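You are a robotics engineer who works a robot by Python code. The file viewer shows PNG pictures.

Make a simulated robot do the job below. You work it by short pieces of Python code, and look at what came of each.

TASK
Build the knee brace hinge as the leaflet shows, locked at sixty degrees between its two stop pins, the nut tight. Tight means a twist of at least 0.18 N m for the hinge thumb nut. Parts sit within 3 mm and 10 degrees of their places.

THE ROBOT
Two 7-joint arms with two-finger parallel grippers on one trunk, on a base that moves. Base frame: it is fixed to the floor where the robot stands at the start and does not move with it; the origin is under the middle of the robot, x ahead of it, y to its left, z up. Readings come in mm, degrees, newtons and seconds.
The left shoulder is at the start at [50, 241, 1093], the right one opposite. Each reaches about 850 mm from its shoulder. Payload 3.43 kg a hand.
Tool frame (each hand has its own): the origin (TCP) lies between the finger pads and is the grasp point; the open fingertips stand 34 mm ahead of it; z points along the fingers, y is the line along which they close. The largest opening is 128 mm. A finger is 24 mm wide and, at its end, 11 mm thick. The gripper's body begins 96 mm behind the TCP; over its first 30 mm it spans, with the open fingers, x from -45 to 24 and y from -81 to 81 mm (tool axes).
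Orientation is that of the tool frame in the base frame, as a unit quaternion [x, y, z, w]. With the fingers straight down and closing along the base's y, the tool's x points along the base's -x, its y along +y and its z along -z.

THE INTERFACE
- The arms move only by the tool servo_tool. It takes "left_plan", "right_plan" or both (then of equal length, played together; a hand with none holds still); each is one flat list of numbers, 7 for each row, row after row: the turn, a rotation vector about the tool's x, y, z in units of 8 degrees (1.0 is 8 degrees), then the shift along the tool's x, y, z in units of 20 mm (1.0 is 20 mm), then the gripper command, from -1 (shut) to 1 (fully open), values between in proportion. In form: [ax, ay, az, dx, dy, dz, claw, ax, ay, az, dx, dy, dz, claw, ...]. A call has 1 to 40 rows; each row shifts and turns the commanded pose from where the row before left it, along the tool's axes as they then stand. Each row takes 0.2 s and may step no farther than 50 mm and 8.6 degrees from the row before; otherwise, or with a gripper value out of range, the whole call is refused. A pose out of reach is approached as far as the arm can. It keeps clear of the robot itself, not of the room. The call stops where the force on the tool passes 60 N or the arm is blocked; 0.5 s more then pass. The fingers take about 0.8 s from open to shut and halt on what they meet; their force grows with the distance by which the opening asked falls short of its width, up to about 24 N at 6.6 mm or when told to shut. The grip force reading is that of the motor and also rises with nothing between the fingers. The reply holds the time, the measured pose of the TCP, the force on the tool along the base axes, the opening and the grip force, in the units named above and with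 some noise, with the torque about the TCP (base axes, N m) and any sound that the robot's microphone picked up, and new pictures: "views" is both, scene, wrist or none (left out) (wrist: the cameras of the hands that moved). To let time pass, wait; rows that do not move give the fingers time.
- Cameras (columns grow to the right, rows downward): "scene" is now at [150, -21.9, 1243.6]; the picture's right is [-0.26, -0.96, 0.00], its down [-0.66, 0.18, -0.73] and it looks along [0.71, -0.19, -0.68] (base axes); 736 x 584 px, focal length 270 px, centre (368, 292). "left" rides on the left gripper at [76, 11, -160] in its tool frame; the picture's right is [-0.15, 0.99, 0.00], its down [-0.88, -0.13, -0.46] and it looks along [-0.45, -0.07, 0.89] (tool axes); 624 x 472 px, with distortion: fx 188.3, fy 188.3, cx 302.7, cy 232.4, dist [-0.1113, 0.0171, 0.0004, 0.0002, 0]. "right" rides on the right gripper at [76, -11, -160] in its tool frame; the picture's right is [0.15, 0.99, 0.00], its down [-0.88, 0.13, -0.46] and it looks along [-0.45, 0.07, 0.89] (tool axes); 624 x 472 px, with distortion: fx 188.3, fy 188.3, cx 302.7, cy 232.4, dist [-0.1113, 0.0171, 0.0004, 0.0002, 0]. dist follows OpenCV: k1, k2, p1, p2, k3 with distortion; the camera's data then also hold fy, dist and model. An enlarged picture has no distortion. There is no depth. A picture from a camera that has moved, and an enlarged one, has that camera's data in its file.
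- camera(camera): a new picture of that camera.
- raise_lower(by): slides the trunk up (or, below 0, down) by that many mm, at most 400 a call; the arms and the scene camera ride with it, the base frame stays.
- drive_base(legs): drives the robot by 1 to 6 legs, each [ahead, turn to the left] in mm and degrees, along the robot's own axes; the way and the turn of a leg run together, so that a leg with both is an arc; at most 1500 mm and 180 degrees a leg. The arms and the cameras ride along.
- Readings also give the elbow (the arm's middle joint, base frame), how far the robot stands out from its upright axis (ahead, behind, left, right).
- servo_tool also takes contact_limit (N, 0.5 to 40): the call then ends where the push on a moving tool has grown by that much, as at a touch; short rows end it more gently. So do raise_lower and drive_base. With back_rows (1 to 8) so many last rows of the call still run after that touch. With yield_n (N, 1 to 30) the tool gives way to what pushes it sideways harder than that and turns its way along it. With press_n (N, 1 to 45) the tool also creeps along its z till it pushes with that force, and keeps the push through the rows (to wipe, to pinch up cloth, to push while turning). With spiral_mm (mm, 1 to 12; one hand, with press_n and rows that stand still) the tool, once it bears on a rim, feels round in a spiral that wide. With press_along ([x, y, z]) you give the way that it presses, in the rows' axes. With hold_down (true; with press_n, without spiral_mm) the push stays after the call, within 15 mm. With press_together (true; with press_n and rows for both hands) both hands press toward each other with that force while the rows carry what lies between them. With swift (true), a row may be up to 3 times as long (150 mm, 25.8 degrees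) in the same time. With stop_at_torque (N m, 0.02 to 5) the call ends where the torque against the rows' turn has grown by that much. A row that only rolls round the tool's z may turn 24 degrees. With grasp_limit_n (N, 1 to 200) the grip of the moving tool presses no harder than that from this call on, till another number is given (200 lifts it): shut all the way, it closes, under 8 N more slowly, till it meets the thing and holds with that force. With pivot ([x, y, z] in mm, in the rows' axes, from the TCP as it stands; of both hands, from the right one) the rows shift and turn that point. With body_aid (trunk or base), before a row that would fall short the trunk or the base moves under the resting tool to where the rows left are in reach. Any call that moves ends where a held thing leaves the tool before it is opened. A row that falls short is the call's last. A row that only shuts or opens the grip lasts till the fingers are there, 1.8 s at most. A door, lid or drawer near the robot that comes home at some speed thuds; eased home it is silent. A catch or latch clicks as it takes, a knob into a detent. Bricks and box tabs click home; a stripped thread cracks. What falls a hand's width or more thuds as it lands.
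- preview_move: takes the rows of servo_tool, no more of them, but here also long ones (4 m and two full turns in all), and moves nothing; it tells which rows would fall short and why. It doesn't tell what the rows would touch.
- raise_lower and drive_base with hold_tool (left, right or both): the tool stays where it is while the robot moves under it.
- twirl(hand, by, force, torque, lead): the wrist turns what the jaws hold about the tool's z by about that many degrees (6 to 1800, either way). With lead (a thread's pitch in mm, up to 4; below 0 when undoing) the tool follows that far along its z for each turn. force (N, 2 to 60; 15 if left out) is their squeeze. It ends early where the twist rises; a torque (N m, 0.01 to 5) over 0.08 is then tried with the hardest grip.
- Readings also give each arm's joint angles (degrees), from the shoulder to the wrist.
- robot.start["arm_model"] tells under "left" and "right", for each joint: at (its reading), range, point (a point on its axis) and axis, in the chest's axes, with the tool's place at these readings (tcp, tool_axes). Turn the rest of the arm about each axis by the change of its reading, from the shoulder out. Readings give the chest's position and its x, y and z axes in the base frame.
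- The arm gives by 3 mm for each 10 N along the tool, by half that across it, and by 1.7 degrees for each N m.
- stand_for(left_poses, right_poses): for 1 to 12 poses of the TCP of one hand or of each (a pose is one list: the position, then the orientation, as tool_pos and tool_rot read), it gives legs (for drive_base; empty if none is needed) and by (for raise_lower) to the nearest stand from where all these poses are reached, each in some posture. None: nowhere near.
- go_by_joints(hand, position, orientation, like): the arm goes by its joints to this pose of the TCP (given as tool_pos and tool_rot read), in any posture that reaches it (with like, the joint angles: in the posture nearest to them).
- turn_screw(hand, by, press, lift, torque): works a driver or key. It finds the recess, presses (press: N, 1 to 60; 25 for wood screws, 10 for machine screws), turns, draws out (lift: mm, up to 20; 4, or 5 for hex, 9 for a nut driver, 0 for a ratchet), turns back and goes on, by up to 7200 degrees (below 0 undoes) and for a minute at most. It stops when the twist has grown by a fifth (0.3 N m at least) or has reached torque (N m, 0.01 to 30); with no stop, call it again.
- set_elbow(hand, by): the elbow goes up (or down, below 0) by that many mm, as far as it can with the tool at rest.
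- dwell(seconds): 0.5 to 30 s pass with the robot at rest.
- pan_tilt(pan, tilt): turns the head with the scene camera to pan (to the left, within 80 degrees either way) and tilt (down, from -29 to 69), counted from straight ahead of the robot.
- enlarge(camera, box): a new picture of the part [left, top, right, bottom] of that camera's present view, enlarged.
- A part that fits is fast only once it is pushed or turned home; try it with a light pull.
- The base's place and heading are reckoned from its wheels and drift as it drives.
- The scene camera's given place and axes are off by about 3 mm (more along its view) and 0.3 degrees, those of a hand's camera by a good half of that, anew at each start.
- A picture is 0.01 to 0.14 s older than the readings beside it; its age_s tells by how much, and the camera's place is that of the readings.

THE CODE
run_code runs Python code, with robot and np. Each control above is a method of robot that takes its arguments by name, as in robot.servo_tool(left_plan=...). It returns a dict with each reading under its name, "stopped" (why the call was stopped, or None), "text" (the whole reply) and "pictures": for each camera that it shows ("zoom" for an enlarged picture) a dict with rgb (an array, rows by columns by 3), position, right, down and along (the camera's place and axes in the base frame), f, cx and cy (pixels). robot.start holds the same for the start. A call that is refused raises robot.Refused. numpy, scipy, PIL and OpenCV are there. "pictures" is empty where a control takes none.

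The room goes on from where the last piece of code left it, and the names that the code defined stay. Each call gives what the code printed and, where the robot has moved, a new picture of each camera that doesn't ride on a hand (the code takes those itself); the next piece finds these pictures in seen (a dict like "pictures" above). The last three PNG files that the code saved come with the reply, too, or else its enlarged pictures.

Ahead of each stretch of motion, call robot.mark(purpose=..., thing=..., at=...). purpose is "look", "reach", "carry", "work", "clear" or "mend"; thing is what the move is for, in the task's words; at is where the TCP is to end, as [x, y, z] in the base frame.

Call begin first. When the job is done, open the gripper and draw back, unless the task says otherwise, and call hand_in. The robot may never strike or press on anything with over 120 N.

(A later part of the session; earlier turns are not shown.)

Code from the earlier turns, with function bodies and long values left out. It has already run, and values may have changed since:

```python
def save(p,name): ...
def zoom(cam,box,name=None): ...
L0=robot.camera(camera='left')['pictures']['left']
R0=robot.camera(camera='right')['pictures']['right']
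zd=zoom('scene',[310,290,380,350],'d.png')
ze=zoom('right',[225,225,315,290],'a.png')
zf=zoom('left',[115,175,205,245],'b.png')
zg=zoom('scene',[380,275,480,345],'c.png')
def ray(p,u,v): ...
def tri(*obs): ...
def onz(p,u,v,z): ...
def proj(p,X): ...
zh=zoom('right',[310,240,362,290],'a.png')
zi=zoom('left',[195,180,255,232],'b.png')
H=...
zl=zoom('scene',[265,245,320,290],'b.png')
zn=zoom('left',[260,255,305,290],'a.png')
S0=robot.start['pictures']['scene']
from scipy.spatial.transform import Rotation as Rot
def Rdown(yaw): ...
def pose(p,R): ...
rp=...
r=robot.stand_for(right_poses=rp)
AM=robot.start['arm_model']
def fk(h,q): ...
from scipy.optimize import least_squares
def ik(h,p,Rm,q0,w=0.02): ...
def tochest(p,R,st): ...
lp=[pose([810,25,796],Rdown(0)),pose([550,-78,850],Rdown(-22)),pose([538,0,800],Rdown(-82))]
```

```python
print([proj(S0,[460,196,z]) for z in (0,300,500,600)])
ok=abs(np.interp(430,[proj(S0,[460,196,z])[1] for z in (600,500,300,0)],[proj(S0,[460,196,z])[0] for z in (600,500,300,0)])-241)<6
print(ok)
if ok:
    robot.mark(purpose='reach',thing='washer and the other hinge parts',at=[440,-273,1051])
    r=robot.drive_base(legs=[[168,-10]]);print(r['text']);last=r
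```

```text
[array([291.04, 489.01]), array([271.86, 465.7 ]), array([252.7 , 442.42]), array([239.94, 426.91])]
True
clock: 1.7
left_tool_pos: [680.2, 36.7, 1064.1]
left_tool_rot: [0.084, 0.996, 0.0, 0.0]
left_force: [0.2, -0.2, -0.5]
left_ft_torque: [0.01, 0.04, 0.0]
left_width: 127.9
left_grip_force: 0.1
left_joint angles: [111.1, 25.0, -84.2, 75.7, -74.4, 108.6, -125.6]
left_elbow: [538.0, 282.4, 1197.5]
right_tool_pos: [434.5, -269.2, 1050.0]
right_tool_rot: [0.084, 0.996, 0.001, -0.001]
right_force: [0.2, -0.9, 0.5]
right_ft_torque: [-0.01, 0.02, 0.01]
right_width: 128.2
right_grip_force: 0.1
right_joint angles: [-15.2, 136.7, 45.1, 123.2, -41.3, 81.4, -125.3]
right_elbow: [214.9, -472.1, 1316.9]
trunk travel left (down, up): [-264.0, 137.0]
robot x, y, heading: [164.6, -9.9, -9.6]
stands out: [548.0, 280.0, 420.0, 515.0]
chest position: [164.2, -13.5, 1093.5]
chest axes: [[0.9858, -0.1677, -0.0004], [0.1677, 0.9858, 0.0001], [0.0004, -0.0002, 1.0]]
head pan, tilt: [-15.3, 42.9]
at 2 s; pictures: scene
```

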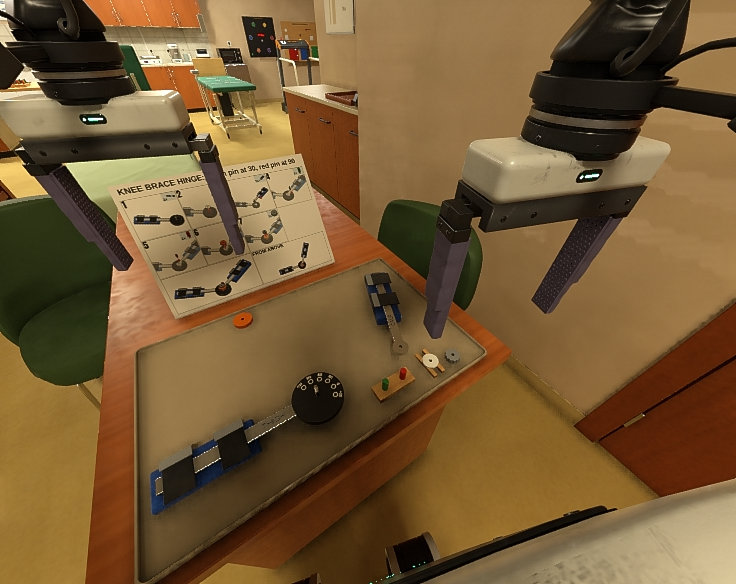

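```python
def cam(c): return robot.camera(camera=c)['pictures'][c]
def zat(c,X,half,name=None,P=None):
    # enlarged picture round the 3D point X, half = half width in px of the plain picture
    P=P or cam(c);u,v=proj(P,X);Hh,W=P['rgb'].shape[:2];hv=half*Hh/W
    u=min(max(u,half),W-half);v=min(max(v,hv),Hh-hv)
    return zoom(c,[float(u-half),float(v-hv),float(u+half),float(v+hv)],name)
B={}
B['s_parts']=zat('scene',[535,-275,775],55,'a.png')
B['r_parts']=zat('right',[535,-275,775],48,'b.png')
B['l_parts']=zat('left',[535,-275,775],42,'c.png')
for k,z in B.items(): print(k,{k:v for k,v in z.items() if k!='rgb'})
print(repr(last['right_tool_rot']),repr(last['right_tool_pos']))
```

```text
s_parts {'position': array([ 308.3,  -60.3, 1243.5]), 'right': array([-0.42, -0.91,  0.  ]), 'down': array([-0.62,  0.29, -0.73]), 'along': array([ 0.66, -0.31, -0.68]), 'f': 1803.0, 'cx': 35.5, 'cy': -185.3, 'age_s': 0.051}
r_parts {'position': array([ 355.2, -268.8, 1212.2]), 'right': array([0.02, 1.  , 0.  ]), 'down': array([ 0.89, -0.02,  0.46]), 'along': array([ 0.46, -0.01, -0.89]), 'f': 1204.1, 'cx': 320.4, 'cy': 338.2, 'age_s': 0.045}
l_parts {'position': array([ 605.6,   62.1, 1221.7]), 'right': array([0.31, 0.95, 0.  ]), 'down': array([ 0.85, -0.27,  0.45]), 'along': array([ 0.43, -0.14, -0.89]), 'f': 1062.8, 'cx': 1216.1, 'cy': 688.6, 'age_s': 0.022}
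[0.084, 0.996, 0.001, -0.001] [434.5, -269.2, 1050.0]
at 2 s; pictures: a.png, b.png, c.png
```

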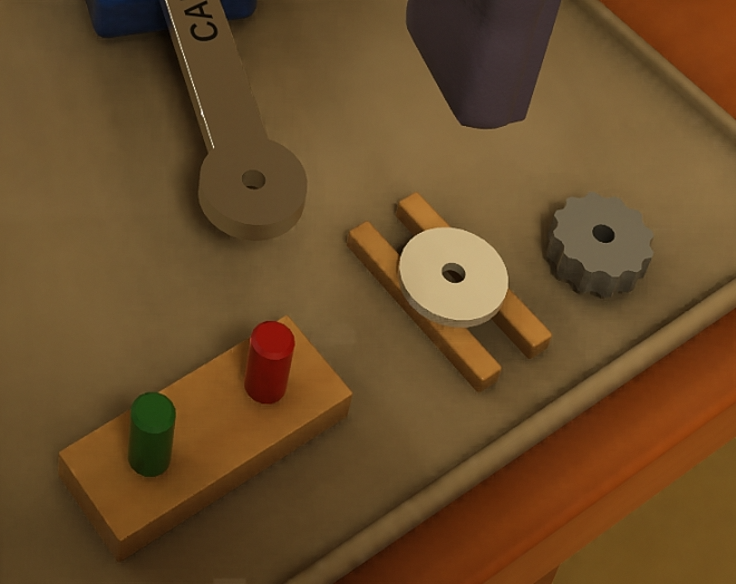

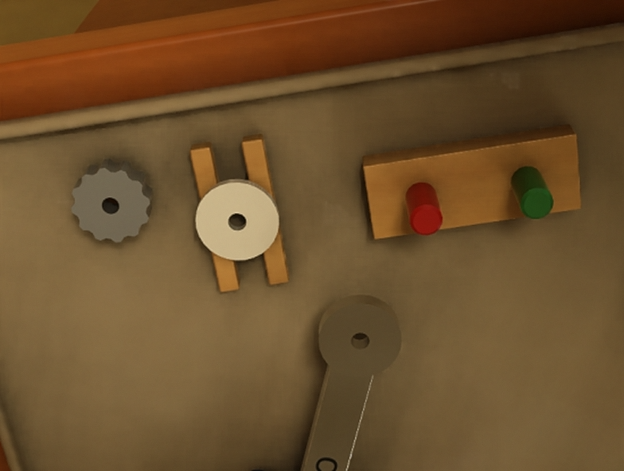

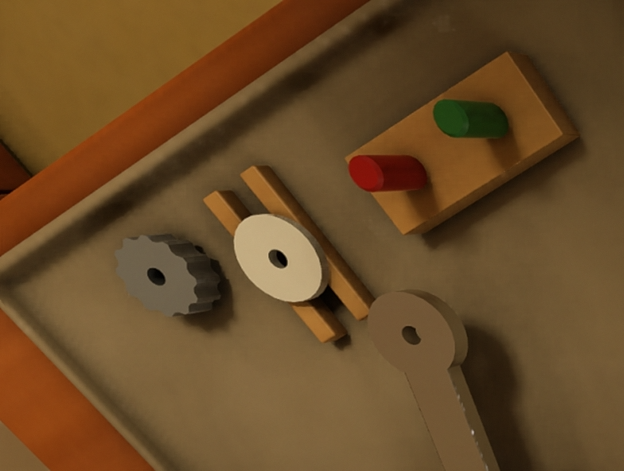

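```python
B['s_disc']=zat('scene',[552,-78,785],40,'a.png')
B['r_disc']=zat('right',[552,-78,785],32,'b.png')
B['l_disc']=zat('left',[552,-78,785],32,'c.png')
for k,z in B.items(): print(k,z['position'],z['along'].tolist(),z['right'].tolist())
```

```text
s_parts [ 308.3  -60.3 1243.5] [0.6642, -0.3095, -0.6805] [-0.4223, -0.9065, 0.0]
r_parts [ 355.2 -268.8 1212.2] [0.4561, -0.0077, -0.8898] [0.0212, 0.9998, 0.0022]
l_parts [ 605.6   62.1 1221.7] [0.433, -0.1392, -0.8906] [0.308, 0.9514, 0.0011]
s_disc [ 308.3  -60.3 1243.5] [0.6642, -0.3095, -0.6805] [-0.4223, -0.9065, 0.0]
r_disc [ 355.2 -268.8 1212.2] [0.4561, -0.0077, -0.8898] [0.0212, 0.9998, 0.0022]
l_disc [ 605.6   62.1 1221.7] [0.433, -0.1392, -0.8906] [0.308, 0.9514, 0.0011]
at 2 s; pictures: a.png, b.png, c.png
```

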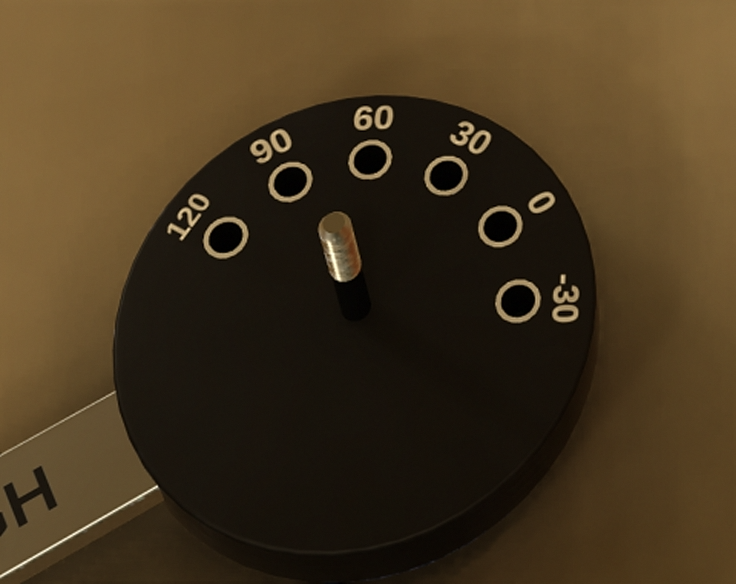

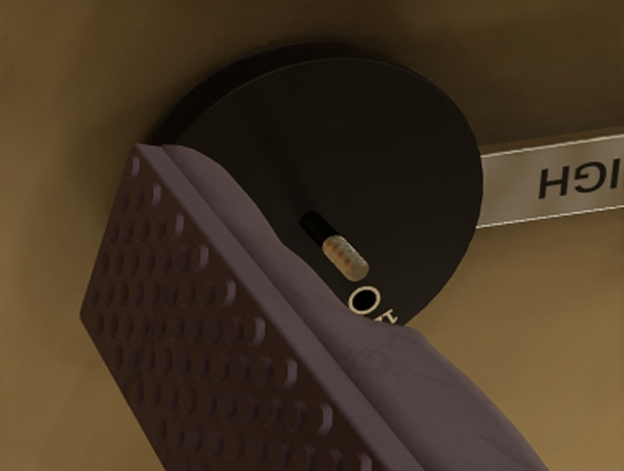

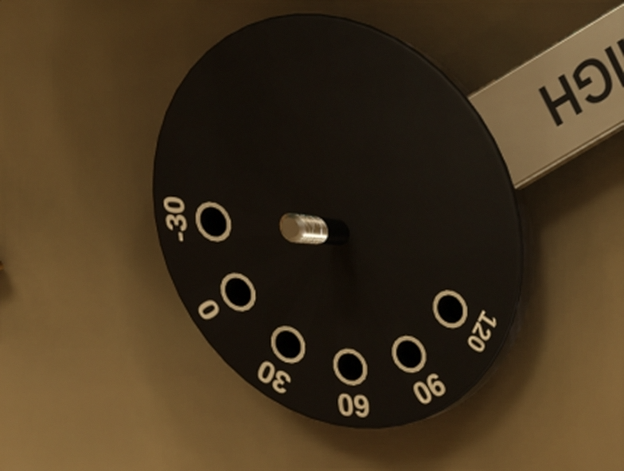

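```python
OBS=[]  # (camname, stand, picture, pointname, u, v)
def add(c,st,p,**kw):
    for n,(u,v) in kw.items(): OBS.append((c,st,{k:x for k,x in p.items() if k!='rgb'},n,u,v))
hn={-30:'hm30',0:'h0',30:'h30',60:'h60',90:'h90',120:'h120'}
add('right',0,ze,nut=(99,152),washer=(221,181.5),calf=(321,310),red=(391.5,219),green=(495,220))
add('left',0,zf,nut=(129.5,257.5),washer=(242,259),calf=(351,347),red=(334,237),green=(416,211.5))
add('scene',0,zg,nut=(595,286.5),calf=(268.5,192.5),red=(261.5,305),green=(145,343))
for k,(a,b,c) in H.items():
    add('scene',0,zd,**{hn[k]:a});add('right',0,zh,**{hn[k]:b});add('left',0,zi,**{hn[k]:c})
add('scene',0,zd,bolt=(358,208));add('right',0,zh,bolt=(317,324));add('left',0,zi,bolt=(242,296))
add('scene',1,B['s_parts'],nut=(603.5,233.5),washer=(453.5,272.5),calf=(254,179),red=(272.5,339.5),green=(153,411.5))
add('right',1,B['r_parts'],nut=(110.5,205.5),washer=(237,221.5),calf=(360,340.5),red=(426,219.5),green=(537,203.5))
add('left',1,B['l_parts'],nut=(156,276),washer=(278,258.5),calf=(411,335),red=(365.5,173.5),green=(451,118.5))
add('scene',1,B['s_disc'],hm30=(518,301),h0=(500,227),h30=(446,175.5),h60=(370,160),h90=(290.5,182),h120=(225.5,237),bolt=(334.5,224.5))
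add('right',1,B['r_disc'],h120=(364.5,300),bolt=(358,271))
add('left',1,B['l_disc'],hm30=(213,221.5),h0=(238,292),h30=(288,344.5),h60=(350,366.5),h90=(409,354),h120=(450,309),bolt=(290,227))
CN=['scene','left','right']
def corr(p,d):
    A=np.array([p['right'],p['down'],p['along']]).T
    A2=A@Rot.from_rotvec(np.radians(d[3:])).as_matrix()
    q=dict(p);q['position']=p['position']+A@d[:3];q['right'],q['down'],q['along']=A2.T;return q
def bundle(verbose=True):
    names=sorted({o[3] for o in OBS if isinstance(o[3],str)})
    X0=[tri(*[(o[2],o[4],o[5]) for o in OBS if isinstance(o[3],str) and o[3]==n])[0] for n in names]
    sig=np.r_[[2,2,3,.2,.2,.2],[1.1,1.1,1.7,.12,.12,.12]*2,[5,5,1,.5]]
    def f(x,full=False):
        res=[]
        for c,st,p,n,u,v in OBS:
            X=x[22+3*names.index(n):25+3*names.index(n)] if isinstance(n,str) else n
            if st==0: X=Rot.from_euler('z',x[21],degrees=True).apply(X)+x[18:21]
            q=corr(p,x[6*CN.index(c):6*CN.index(c)+6])
            res.append((proj(q,X)-[u,v])/p['f']*((X-q['position'])@q['along'])/0.25)
        if full: return np.array(res)*0.25
        hz=np.array([x[24+3*names.index(n)] for n in hn.values()])
        return np.r_[np.ravel(res),x[:22]/sig,(hz-hz.mean())/0.1]
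    s=least_squares(f,np.r_[np.zeros(22),np.ravel(X0)])
    sd=np.sqrt(np.diag(np.linalg.inv(s.jac.T@s.jac)))
    CAL={c:s.x[6*i:6*i+6] for i,c in enumerate(CN)};PT={n:s.x[22+3*i:25+3*i] for i,n in enumerate(names)}
    if verbose:
        print(CAL,s.x[18:22],'rms',f(s.x,True).std())
        for i,n in enumerate(names): print(n,PT[n],sd[22+3*i:25+3*i])
    return CAL,PT
CAL,PT=bundle()
def cur(h,r=None):
    r=r or last;return np.array(r[h+'_tool_pos'],float),Rot.from_quat(r[h+'_tool_rot'])
def rows_from(p0,R0_,wps):
    out=[];p,R=p0,R0_
    for P,Q,g in wps:
        out+=list(np.degrees((R.inv()*Q).as_rotvec())/8)+list(R.inv().apply(np.array(P)-p)/20)+[g];p,R=np.array(P,float),Q
    return [float(x) for x in out]
p,R=cur('right')
r=robot.preview_move(right_plan=rows_from(p,R,[([530,-308,850],Rdown(8),0),([530,-308,797],Rdown(8),0),([530,-308,870],Rdown(8),0),([550,-78,870],Rdown(8),0),([550,-78,817],Rdown(8),0),([550,-78,870],Rdown(8),0),([700,-293,860],Rdown(-14),0),([671,-127,860],Rdown(-22),0)]))
print(r['text'])
```

```text
{'scene': array([ 0.41,  4.66, -1.82,  0.41,  0.04, -0.11]), 'left': array([-0.72,  1.3 , -1.04,  0.2 , -0.12, -0.09]), 'right': array([ 0.62,  0.3 ,  0.69, -0.06,  0.08,  0.02])} [-0.87 -2.86  0.08  0.01] rms 0.18336807227066337
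bolt [548.07 -75.35 816.56] [1.06 0.93 1.99]
calf [ 570.99 -255.89  795.38] [1.14 1.17 2.13]
green [ 513.76 -191.55  800.98] [1.04 1.01 2.08]
h0 [ 552.38 -106.06  784.45] [1.09 0.95 2.13]
h120 [572.67 -56.34 784.52] [1.13 0.96 2.13]
h30 [567.2  -99.93 784.47] [1.12 0.95 2.13]
h60 [576.88 -87.08 784.49] [1.13 0.95 2.13]
h90 [578.92 -71.2  784.49] [1.14 0.96 2.13]
hm30 [ 536.44 -104.05  784.44] [1.07 0.95 2.13]
nut [ 519.74 -350.68  777.19] [1.12 1.48 2.29]
red [ 519.14 -231.48  800.98] [1.06 1.09 2.09]
washer [ 528.66 -302.54  774.67] [1.11 1.31 2.26]
right hand would fall short: row 4, 5, 6, 7, 8 (row 4: joint 1, 2 at its end (1 is at the shoulder); short by 127.0 mm and 0.0 degrees; another posture of the arm reaches the last pose; with body_aid the robot looks for a place from which the rows are in reach)
at 2 s; pictures: scene
```

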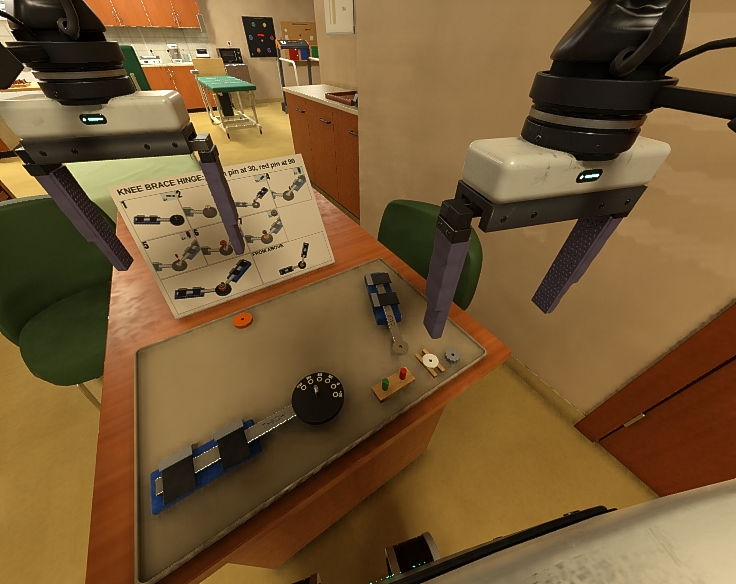

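```python
st=(164.2,-13.5,-9.65,1093.5)
tgt=[528.7,-302.5,895]
p,Rm=tochest(tgt,Rdown(7.5),st);q,e=ik('right',p,Rm,np.array([100,45,-90,110,-85,90,-130.]));print(q,e)
q0=np.array(last['right_joint angles'])
for s in np.linspace(0,1,6): print(fk('right',q0+(q-q0)*s)[0],fk('right',q0+(q-q0)*s)[2][3])
robot.mark(purpose='reach',thing='washer',at=[528.7,-302.5,803])
r=robot.go_by_joints(hand='right',position=tgt,orientation=[float(x) for x in Rdown(7.5).as_quat()],like=[float(x) for x in q]);print(r['text']);last=r
C={}
C['r']=cam('right');save(C['r'],'a.png')
C['r_parts']=zat('right',[535,-275,778],75,'b.png',C['r'])
C['r_disc']=zat('right',[552,-78,785],42,'c.png',C['r'])
```

```text
[  97.85   53.51  -92.24  115.3   -84.04   91.69 -135.36] 0.0015201845982063063
[ 309.27 -206.71  -41.86] [ 125.31 -443.45  223.41]
[ 330.31 -315.13  -38.27] [  48.17 -506.42  161.68]
[ 337.68 -356.13  -85.9 ] [  32.67 -543.49   69.34]
[ 360.1  -321.24 -144.03] [  83.   -550.02   -5.21]
[ 384.   -255.35 -182.19] [ 170.32 -526.65  -22.9 ]
[ 407.79 -223.81 -198.5 ] [ 248.54 -478.6    26.58]
clock: 6.0
left_tool_pos: [680.4, 36.4, 1064.6]
left_tool_rot: [0.084, 0.996, 0.0, 0.0]
left_force: [-0.4, -0.1, -0.2]
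left_ft_torque: [-0.01, 0.04, 0.0]
left_width: 127.9
left_grip_force: 0.0
left_joint angles: [111.3, 25.0, -84.4, 75.7, -74.2, 108.5, -125.7]
left_elbow: [541.1, 282.6, 1201.2]
right_tool_pos: [529.3, -301.2, 894.7]
right_tool_rot: [-0.064, 0.998, -0.001, 0.001]
right_force: [0.3, 0.1, -0.3]
right_ft_torque: [-0.03, -0.03, 0.01]
right_width: 128.2
right_grip_force: 0.1
right_joint angles: [95.4, 53.5, -89.2, 115.4, -85.1, 93.2, -135.0]
right_elbow: [328.0, -529.1, 1109.7]
trunk travel left (down, up): [-264.0, 137.0]
robot x, y, heading: [164.6, -14.4, -10.0]
stands out: [547.0, 280.0, 420.0, 539.0]
chest position: [164.5, -13.5, 1093.8]
chest axes: [[0.9858, -0.168, 0.0], [0.168, 0.9858, 0.0001], [0.0, -0.0001, 1.0]]
head pan, tilt: [-15.3, 42.8]
at 6 s; pictures: scene, a.png, b.png, c.png
```

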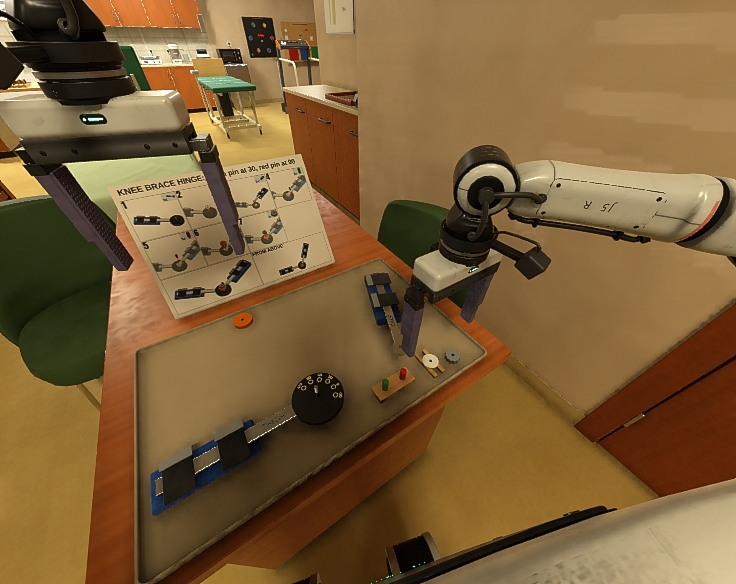

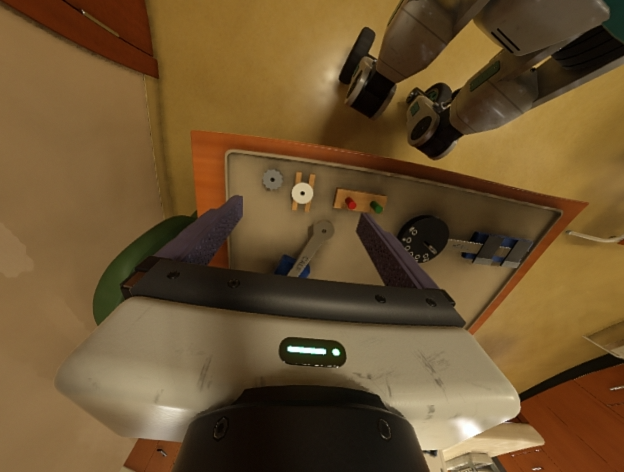

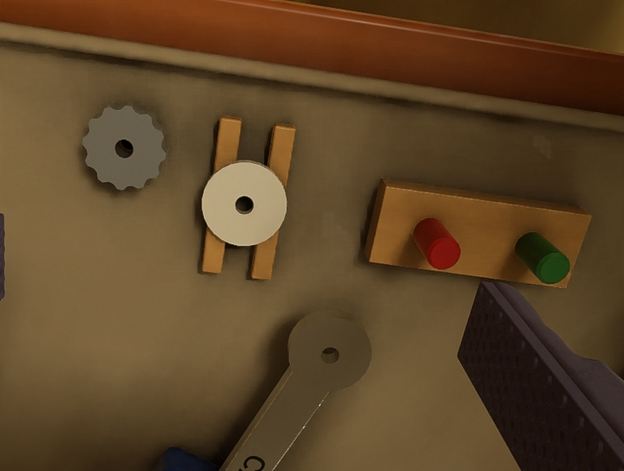

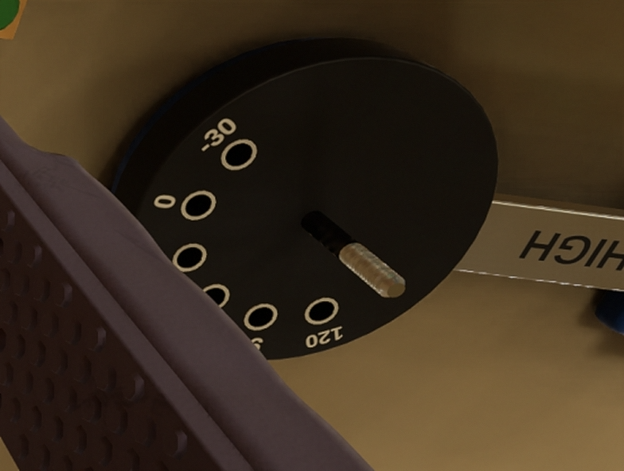

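```python
add('right',1,C['r_parts'],nut=(124,148.5),washer=(244,204.8),calf=(330,355),red=(444,253.5),green=(553.5,267.5))
add('right',1,C['r_disc'],hm30=(239,154.5),h0=(198.5,205),h30=(190,257.5),h90=(261,316.5),h120=(322,310.5),bolt=(393.5,286.5))
CAL,PT=bundle()
p,R=cur('right')
tipL=p+R.apply([0,64,34])
C['s_tip']=zat('scene',tipL,22,'a.png');C['l_tip']=zat('left',tipL,20,'b.png');C['r_tip']=zat('right',tipL,30,'c.png')
for k,c in (('s_tip','scene'),('l_tip','left'),('r_tip','right')):
    print(k,[proj(corr(C[k],CAL[c]),p+R.apply(v)) for v in ([12,64,34],[-12,64,34],[12,75,34],[-12,75,34])])
print([cam('right')['position'] for i in range(4)])
```

```text
{'scene': array([ 0.58,  4.9 , -2.97,  0.36, -0.01, -0.11]), 'left': array([-1.27,  0.16, -2.45,  0.32, -0.12, -0.08]), 'right': array([ 0.86, -0.53, -0.13, -0.03,  0.26,  0.05])} [-1.62 -2.33 -0.08 -0.04] rms 0.17785445858306664
bolt [545.72 -74.5  818.93] [0.67 0.67 1.17]
calf [ 568.53 -254.06  797.92] [0.68 0.68 1.26]
green [ 511.5  -190.11  803.59] [0.7  0.68 1.2 ]
h0 [ 549.96 -105.05  787.03] [0.66 0.68 1.2 ]
h120 [570.12 -55.47 787.14] [0.66 0.69 1.2 ]
h30 [564.71 -98.9  787.07] [0.65 0.68 1.2 ]
h60 [574.32 -86.1  787.1 ] [0.65 0.68 1.2 ]
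h90 [576.33 -70.28 787.1 ] [0.65 0.69 1.2 ]
hm30 [ 534.1  -103.05  787.03] [0.67 0.68 1.2 ]
nut [ 517.51 -348.21  780.02] [0.75 0.75 1.34]
red [ 516.93 -229.84  803.56] [0.7  0.68 1.22]
washer [ 526.38 -300.47  777.39] [0.72 0.71 1.31]
s_tip [array([430.75, 350.77]), array([289.06, 191.98]), array([348.18, 398.64]), array([207.83, 236.82])]
l_tip [array([298.78, 186.19]), array([421.91, 338.16]), array([350.21, 152.05]), array([472.62, 305.97])]
r_tip [array([319.1 , 142.74]), array([259.94, 333.63]), array([414.87, 156.33]), array([351.24, 345.84])]
[array([ 453.5, -323.2, 1055.3]), array([ 453.5, -323.2, 1055.3]), array([ 453.5, -323.2, 1055.3]), array([ 453.5, -323.2, 1055.3])]
at 6 s; pictures: a.png, b.png, c.png
```

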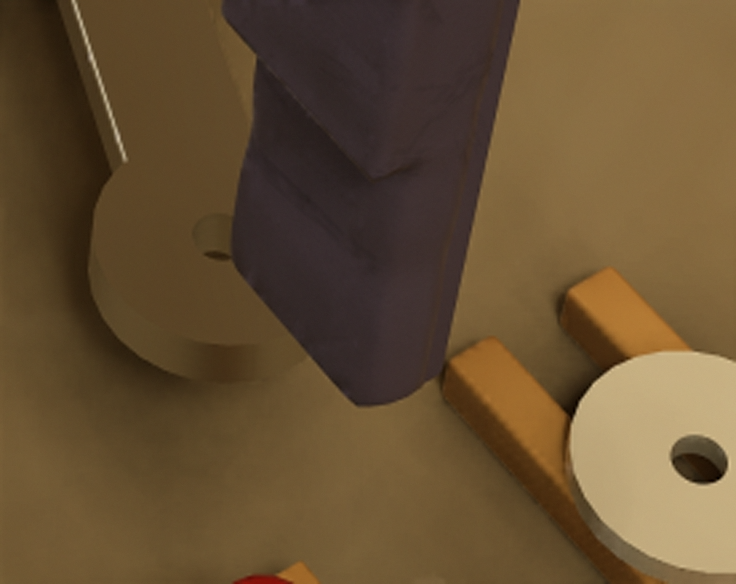

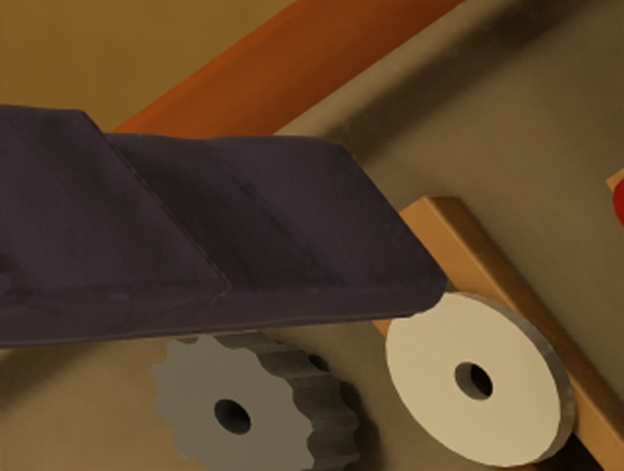

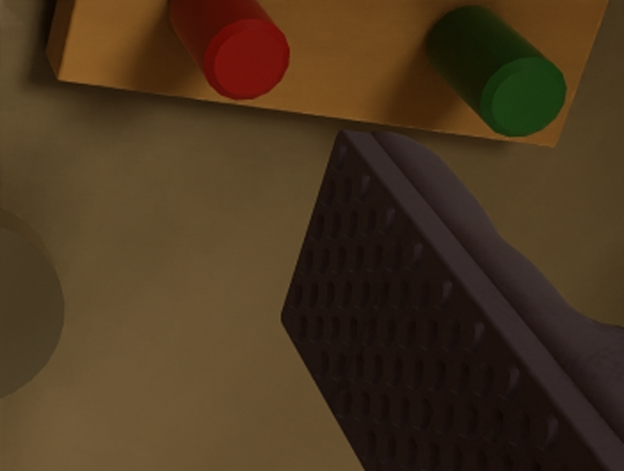

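```python
p,R=cur('right');pl,Rl=cur('left')
C['r_tip2']=zat('right',p+R.apply([0,-64,34]),30,'a.png')
C['l_tipP']=zat('left',pl+Rl.apply([0,64,34]),30,'b.png')
C['l_tipM']=zat('left',pl+Rl.apply([0,-64,34]),30,'c.png')
for k,c,pp,RR,s in (('r_tip','right',p,R,1),('r_tip2','right',p,R,-1),('l_tipP','left',pl,Rl,1),('l_tipM','left',pl,Rl,-1)):
    print(k,'cal',[proj(corr(C[k],CAL[c]),pp+RR.apply(v)) for v in ([12,64*s,34],[-12,64*s,34])],'raw',[proj(C[k],pp+RR.apply(v)) for v in ([12,64*s,34],[-12,64*s,34])])
    print('  cam in tool',RR.inv().apply(C[k]['position']-pp),RR.inv().apply(C[k]['along']).round(4).tolist(),RR.inv().apply(C[k]['right']).round(4).tolist())
for P,h in ((R0,'right'),(L0,'left')):
    pp,RR=cur(h,robot.start);print(h,RR.inv().apply(P['position']-pp),RR.inv().apply(P['along']).round(4).tolist(),RR.inv().apply(P['right']).round(4).tolist())
r=robot.camera(camera='right');print(r.keys(),r['text'])
```

```text
r_tip cal [array([319.1 , 142.74]), array([259.94, 333.63])] raw [array([336.83, 139.12]), array([276.94, 330.56])]
  cam in tool [  77.69  -12.48 -160.72] [-0.4505, 0.0698, 0.89] [0.1481, 0.989, -0.0026]
r_tip2 cal [array([303.17, 138.4 ]), array([301.69, 344.39])] raw [array([320.6 , 134.23]), array([318.52, 340.29])]
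  cam in tool [  77.69  -12.48 -160.72] [-0.4505, 0.0698, 0.89] [0.1481, 0.989, -0.0026]
l_tipP cal [array([312.49, 146.92]), array([313.87, 352.43])] raw [array([303.48, 132.72]), array([305.07, 340.96])]
  cam in tool [  77.92   12.63 -157.5 ] [-0.4508, -0.0652, 0.8903] [-0.1451, 0.9894, -0.0011]
l_tipM cal [array([310.25, 149.45]), array([368.81, 340.02])] raw [array([286.74, 138.85]), array([347.59, 331.74])]
  cam in tool [  77.92   12.63 -157.5 ] [-0.4508, -0.0652, 0.8903] [-0.1451, 0.9894, -0.0011]
right [  77.2  -12.3 -160.9] [-0.4509, 0.0679, 0.8899] [0.1455, 0.9894, -0.0018]
left [  75.3   11.3 -158.1] [-0.4498, -0.0654, 0.8907] [-0.1444, 0.9895, -0.0002]
dict_keys(['stopped', 'text', 'taken', 'pictures']) taken
at 6 s; pictures: a.png, b.png, c.png
```

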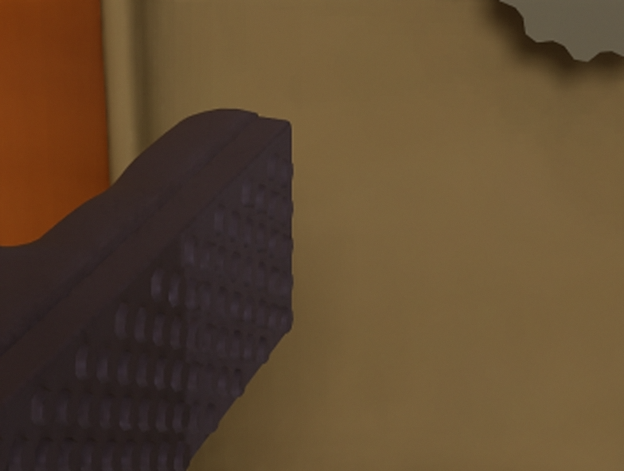

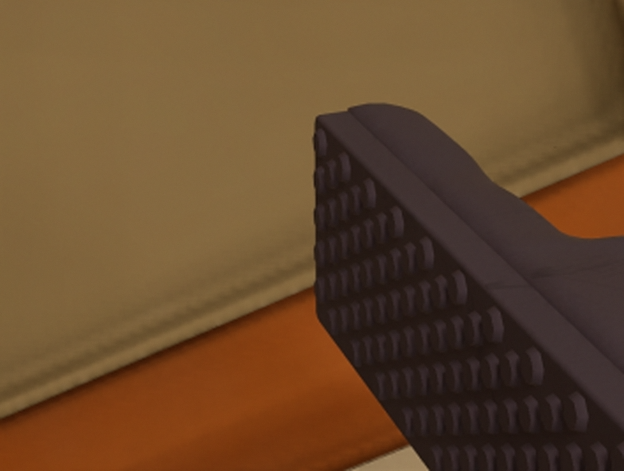

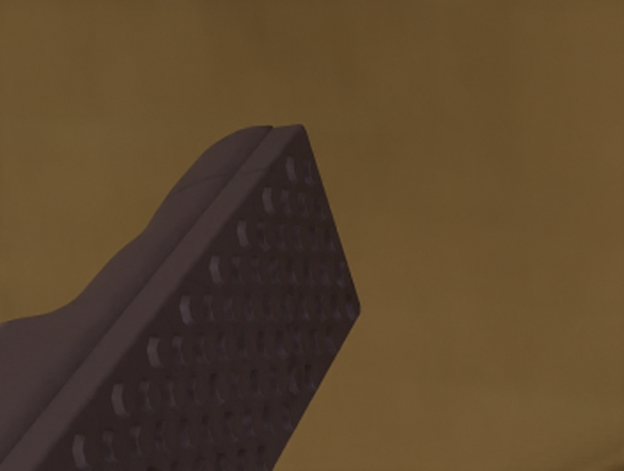

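```python
print(C['l_tip']['position'],B['l_disc']['position'],C['s_tip']['position'])
p,R=cur('right')
for nm,cal in (('cal',CAL),('raw',{c:np.zeros(6) for c in CN})):
    s_=corr(C['s_tip'],cal['scene']);l_=corr(C['l_tip'],cal['left'])
    a=tri((s_,358,406),(l_,344,146));b=tri((s_,235,263),(l_,446,285));w=tri((s_,699,459.5),(l_,474,381))
    print(nm,R.inv().apply(a[0]-p),a[1],R.inv().apply(b[0]-p),b[1],w)
# right camera pose from the pad corners alone
def nrm(z,u,v): return np.array([(u-z['cx'])/z['f'],(v-z['cy'])/z['f']])
for h,obs in (('right',[(C['r_tip'],341,130),(C['r_tip'],281,319),(C['r_tip2'],291,122),(C['r_tip2'],291,328)]),('left',[(C['l_tipP'],316,115),(C['l_tipP'],317,315),(C['l_tipM'],303,124),(C['l_tipM'],361,311)])):
    pp,RR=cur(h)
    print(h,[RR.inv().apply(onz(z,u,v,pp[2]-34)-pp) for z,u,v in obs])
```

```text
[ 605.7   61.9 1222.1] [ 605.6   62.1 1221.7] [ 308.5  -60.4 1243.9]
cal [13.1  74.54 34.39] [0. 0.] [-7.97 74.13 34.04] [0.45 0.45] (array([ 526.43, -300.48,  776.9 ]), array([0.2, 0.2]))
raw [ 9.47 73.53 37.49] [1.38 1.38] [-11.63  73.14  37.03] [0.89 0.89] (array([ 530.32, -301.95,  772.14]), array([1.22, 1.22]))
right [array([13.15, 64.1 , 33.84]), array([-10.43,  64.02,  33.88]), array([ 12.83, -67.17,  34.12]), array([-11.04, -67.12,  34.16])]
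left [array([13.75, 65.29, 34.  ]), array([-9.04, 65.3 , 34.  ]), array([ 13.43, -61.75,  34.  ]), array([ -9.62, -61.75,  34.  ])]
at 6 s; pictures: none, as the robot has not moved
```

```python
from scipy.spatial.transform import Slerp
def G(w): return float(np.clip(w/64-1,-1,1))
def show(r,h):
    print('stopped:',r['stopped'],'| pos',r[h+'_tool_pos'],'rot',r[h+'_tool_rot'],'F',r[h+'_force'],'T',r[h+'_ft_torque'],'w',r[h+'_width'],'g',r[h+'_grip_force'],'q',r[h+'_joint angles'],'chest',r['chest position'],'t',r['clock'])
    std=('clock','left_','right_','trunk','robot x','stands','chest','head pan')
    for l in r['text'].split('\n'):
        if not l.startswith(std) or 'mean' in l: print('   ',l)
def path(p0,R0_,pts,R1=None,g=None,step=30,rad=25,span=(0,1)):
    # smooth way through pts (corners rounded), eased at both ends
    P=[np.array(p0,float)]+[np.array(x,float) for x in pts];D=[P[0]]
    for i in range(1,len(P)-1):
        a,b=P[i-1]-P[i],P[i+1]-P[i];ra=min(rad,np.linalg.norm(a)*.5);rb=min(rad,np.linalg.norm(b)*.5)
        A=P[i]+a/np.linalg.norm(a)*ra;Bq=P[i]+b/np.linalg.norm(b)*rb
        D+=[(1-t)**2*A+2*t*(1-t)*P[i]+t*t*Bq for t in np.linspace(0,1,12)]
    D=np.array(D+[P[-1]]);s=np.r_[0,np.cumsum(np.linalg.norm(np.diff(D,axis=0),axis=1))]
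    R1=R0_ if R1 is None else R1;ang=np.degrees((R0_.inv()*R1).magnitude())
    n=int(max(1,np.ceil(s[-1]*1.35/step),np.ceil(ang*1.35/8.2/(span[1]-span[0]))))
    t=np.arange(1,n+1)/n;u=0.3*t+0.7*(3*t*t-2*t**3);sl=Slerp([0,1],Rot.concatenate([R0_,R1]))
    return [(np.array([np.interp(x*s[-1],s,D[:,k]) for k in range(3)]),sl(float(np.clip((x-span[0])/(span[1]-span[0]),0,1))),g(x) if callable(g) else g) for x in u]
def move(h,pts,R1=None,g=None,step=30,rad=25,span=(0,1),tail=(),**kw):
    global last
    p,R=cur(h);w=path(p,R,pts,R1,g,step,rad,span)
    w+=[(w[-1][0],w[-1][1],x) for x in tail]
    r=robot.servo_tool(**{h+'_plan':rows_from(p,R,w)},**kw);last=r;show(r,h);return r
def shift(h,d,g,**kw): return move(h,[cur(h)[0]+np.array(d,float)],None,g,**kw)
def grip(h,g,n=1,**kw):
    global last
    r=robot.servo_tool(**{h+'_plan':[0,0,0,0,0,0,g]*n},**kw);last=r;show(r,h);return r
p,R=cur('right')
print(onz(C['r_parts'],244,204.8,776.5)-R.apply([1.1,-1.5,0]))
r=move('right',[[529,-300.3,824]],Rdown(7.5),G(39),step=20)
p,R=cur('right')
D={}
D['r']=zat('right',p+R.apply([0,0,40]),45,'a.png');D['s']=zat('scene',p+R.apply([0,0,40]),35,'b.png');D['l']=zat('left',p+R.apply([0,0,40]),24,'c.png')
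```

```text
[ 528.63 -300.75  776.5 ]
stopped: None | pos [528.5, -301.6, 824.8] rot [-0.068, 0.998, -0.002, -0.001] F [-0.7, -0.4, 0.0] T [0.02, -0.01, 0.02] w 38.7 g 0.1 q [87.4, 53.2, -93.1, 115.4, -93.7, 86.2, -135.2] chest [164.5, -13.5, 1093.8] t 7.3
    right joints allow a turn about the tool's z of: [300.0, -30.0]
at 7 s; pictures: scene, a.png, b.png, c.png
```

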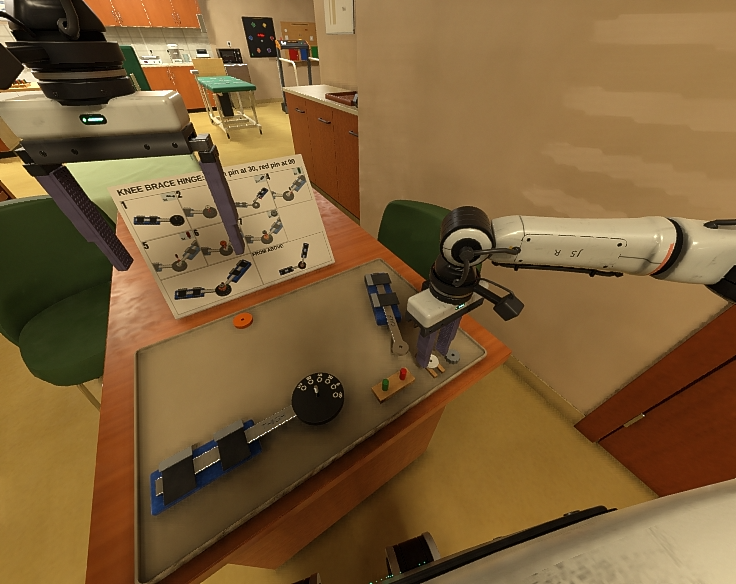

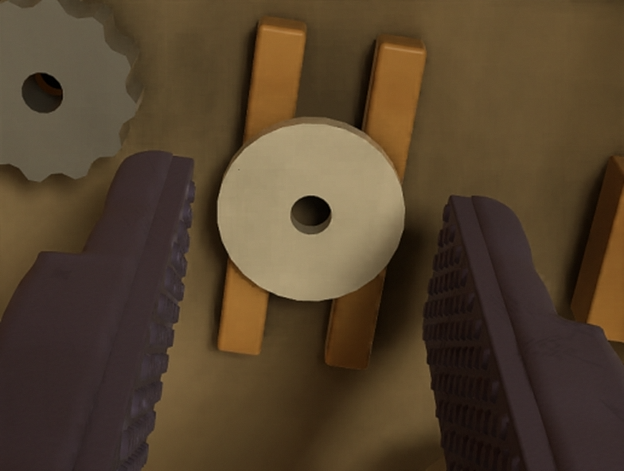

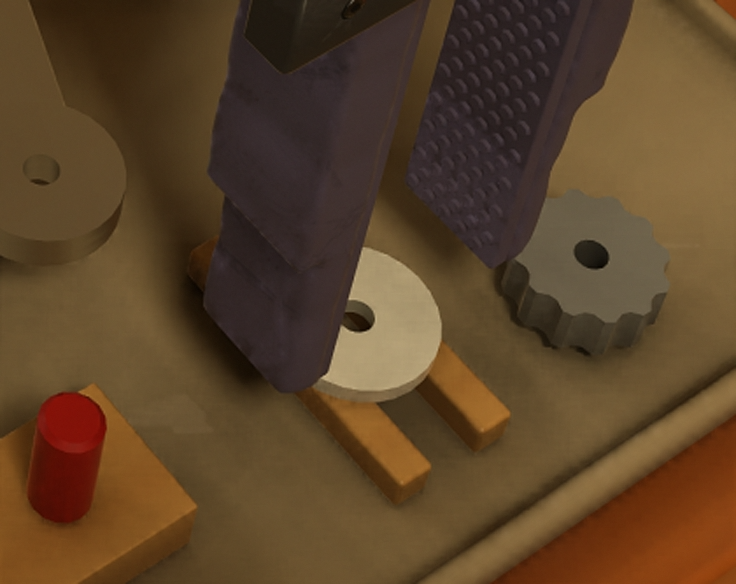

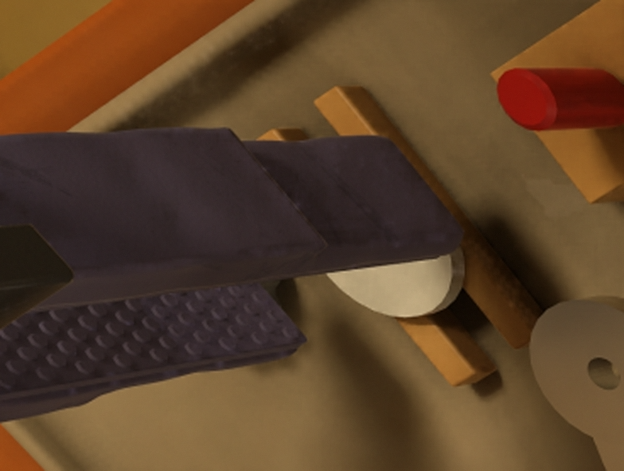

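```python
def orth(al,ri):
    al=np.array(al)/np.linalg.norm(al);ri=np.array(ri)-al*(al@ri);ri/=np.linalg.norm(ri);return ri,np.cross(al,ri),al
TM={'right':[np.array([76,-11,-160.]),*orth([-0.4507,0.0675,0.8901],[0.1465,0.9892,-0.001])],'left':[np.array([76,11,-160.]),*orth([-0.4503,-0.0655,0.8905],[-0.1448,0.9895,-0.0005])]}
def tcam(h,z,pos=None):
    q=dict(z);q['position'],q['right'],q['down'],q['along']=TM[h]
    if pos is not None:q['position']=pos
    return q
ob=[(C['r_tip'],341,130,1,1,128.2),(C['r_tip'],281,319,-1,1,128.2),(C['r_tip2'],291,122,1,-1,128.2),(C['r_tip2'],291,328,-1,-1,128.2),(D['r'],450,196,1,1,38.7),(D['r'],193.5,158,1,-1,38.7)]
def f(x): return np.ravel([proj(tcam('right',z,x[:3]),[sx*x[4],sy*(w/2+x[3]),34])-[u,v] for z,u,v,sx,sy,w in ob])
s=least_squares(f,[76,-11,-160,1,12]);print(s.x,s.fun)
TM['right'][0]=s.x[:3]
p,R=cur('right')
t=tcam('right',D['r'])
for zz in (46,47,48,49): print(zz,onz(t,311,214.5,zz),np.linalg.norm(onz(t,217,212,zz)-onz(t,405,214,zz)),'nut',onz(t,42,92,zz-2.6))
for nm,cal in (('cal',CAL),('raw',{c:np.zeros(6) for c in CN})):
    s_=corr(D['s'],cal['scene']);l_=corr(D['l'],cal['left'])
    a=tri((s_,281,393),(l_,392,140));b=tri((s_,204,305),(l_,462,235));w=tri((s_,72,423),(l_,528,99))
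    print(nm,R.inv().apply(a[0]-p),a[1],R.inv().apply(b[0]-p),b[1],w)
print(R.inv().apply(D['r']['position']-p))
```

```text
[  76.07  -10.41 -159.41    1.05   11.79] [-0.6   0.09  0.12  1.54  0.09 -0.5  -0.11 -1.39  0.48 -0.59  0.23  1.05]
46 [ 1.01 -0.39 46.  ] 31.80584555790877 nut [ 16.18 -46.    43.4 ]
47 [ 0.65 -0.34 47.  ] 31.96068612499572 nut [ 15.88 -46.18  44.4 ]
48 [ 0.28 -0.29 48.  ] 32.11552669208267 nut [ 15.59 -46.36  45.4 ]
49 [-0.08 -0.24 49.  ] 32.27036725916962 nut [ 15.29 -46.53  46.4 ]
cal [12.23 31.94 33.67] [0.1 0.1] [-8.97 32.09 32.29] [0.13 0.13] (array([ 516.85, -229.9 ,  802.91]), array([0.04, 0.04]))
raw [ 8.57 30.28 38.1 ] [1.2 1.2] [-12.71  30.47  36.57] [0.93 0.93] (array([ 520.75, -230.68,  798.93]), array([1.17, 1.17]))
[  77.45  -10.75 -160.08]
at 7 s; pictures: none, as the robot has not moved
```

```python
p,R=cur('right')
r=move('right',[p+R.apply([0.3,-0.1,18.2])],None,G(35.6),step=8,contact_limit=4)
if not r['stopped']:
    r=grip('right',-1)
p,R=cur('right')
D['r2']=zat('right',p+R.apply([0,0,34]),35,'a.png');D['s2']=zat('scene',p+R.apply([0,0,34]),30,'b.png');D['l2']=zat('left',p+R.apply([0,0,34]),22,'c.png')
```

```text
stopped: None | pos [528.6, -301.8, 804.9] rot [-0.069, 0.998, 0.003, 0.001] F [-0.6, -0.9, -0.2] T [0.01, -0.04, 0.01] w 35.6 g 0.1 q [85.1, 53.4, -94.0, 115.1, -96.0, 83.8, -135.5] chest [164.5, -13.5, 1093.8] t 8.5
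    right joints allow a turn about the tool's z of: [310.0, -30.0]
stopped: None | pos [528.6, -301.7, 804.9] rot [-0.065, 0.998, 0.002, 0.001] F [-0.2, -0.1, -0.9] T [0.0, -0.02, -0.01] w 31.0 g 24.3 q [85.1, 53.4, -94.0, 115.1, -96.0, 83.8, -135.0] chest [164.5, -13.5, 1093.8] t 9.3
    left_mean force: [-0.22, -0.28, -0.11]
    right_mean force: [-0.1, -0.3, 0.07]
    right joints allow a turn about the tool's z of: [310.0, -30.0]
at 9 s; pictures: scene, a.png, b.png, c.png
```

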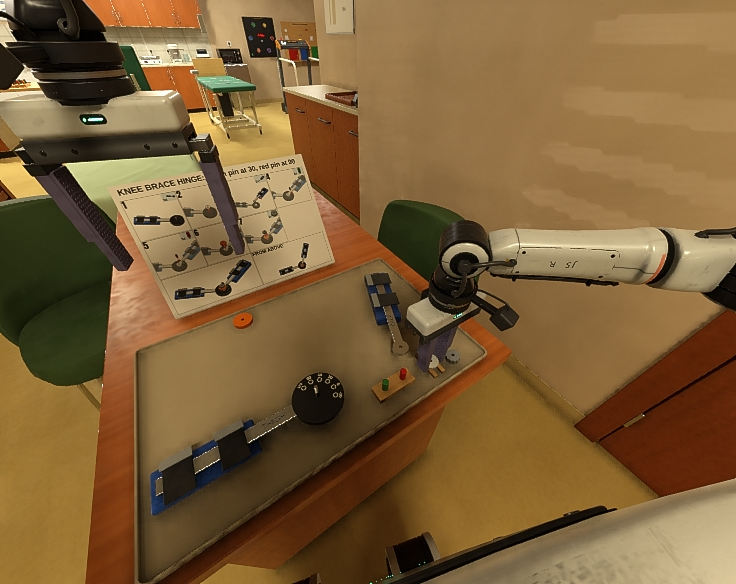

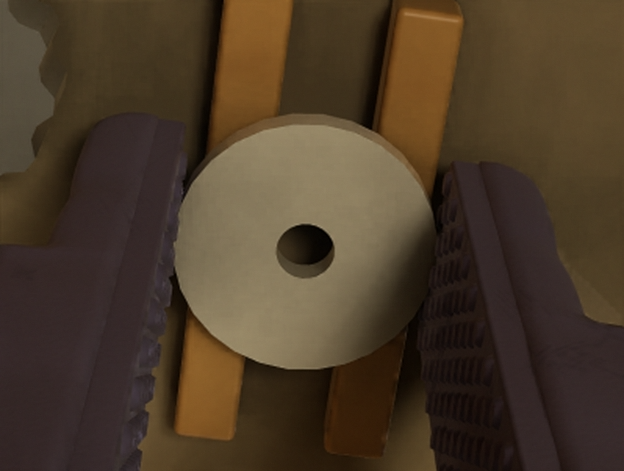

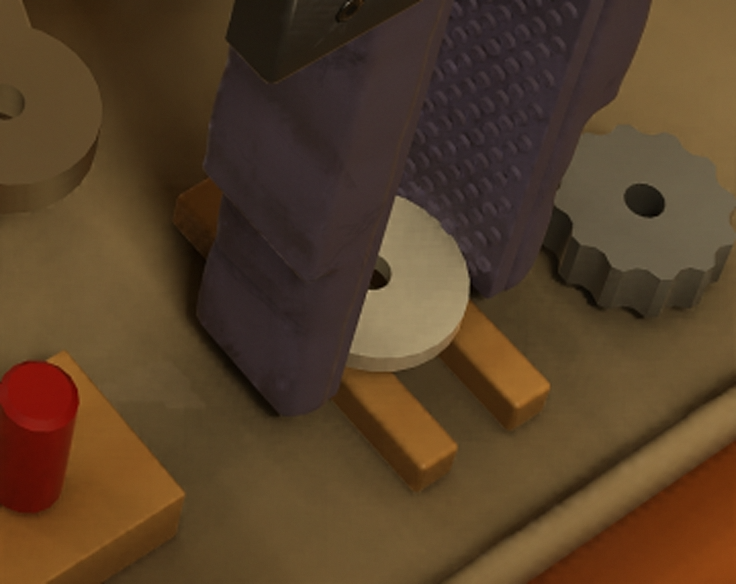

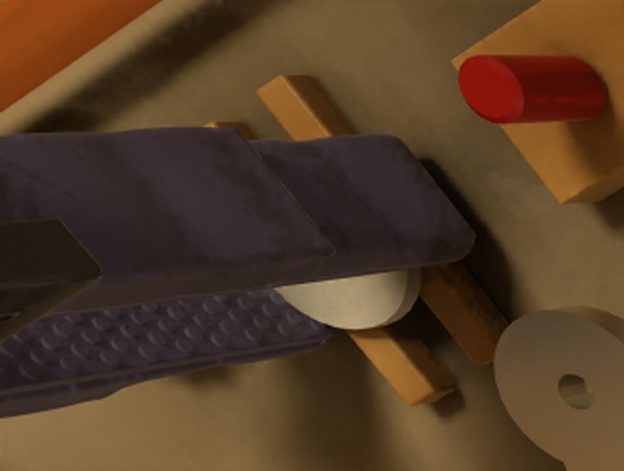

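```python
robot.mark(purpose='carry',thing='washer',at=[547.8,-75.5,821])
p,R=cur('right')
r=move('right',[[p[0],p[1],866],[547.8,-75.5,868],[547.8,-75.5,857]],Rdown(7.5),-1,step=36)
p,R=cur('right')
E={}
E['r']=zat('right',p+R.apply([0,0,55]),55,'a.png');E['s']=zat('scene',p+R.apply([0,0,50]),36,'b.png');E['l']=zat('left',p+R.apply([0,0,50]),28,'c.png')
```

```text
stopped: None | pos [547.9, -74.0, 857.3] rot [-0.069, 0.998, 0.0, -0.003] F [-0.1, 0.3, 0.3] T [0.02, 0.03, 0.0] w 31.0 g 23.8 q [92.5, 13.3, -91.7, 100.7, -87.4, 88.5, -110.2] chest [163.8, -14.5, 1088.0] t 11.9
    right joints allow a turn about the tool's z of: [280.0, -60.0]
at 12 s; pictures: scene, a.png, b.png, c.png
```

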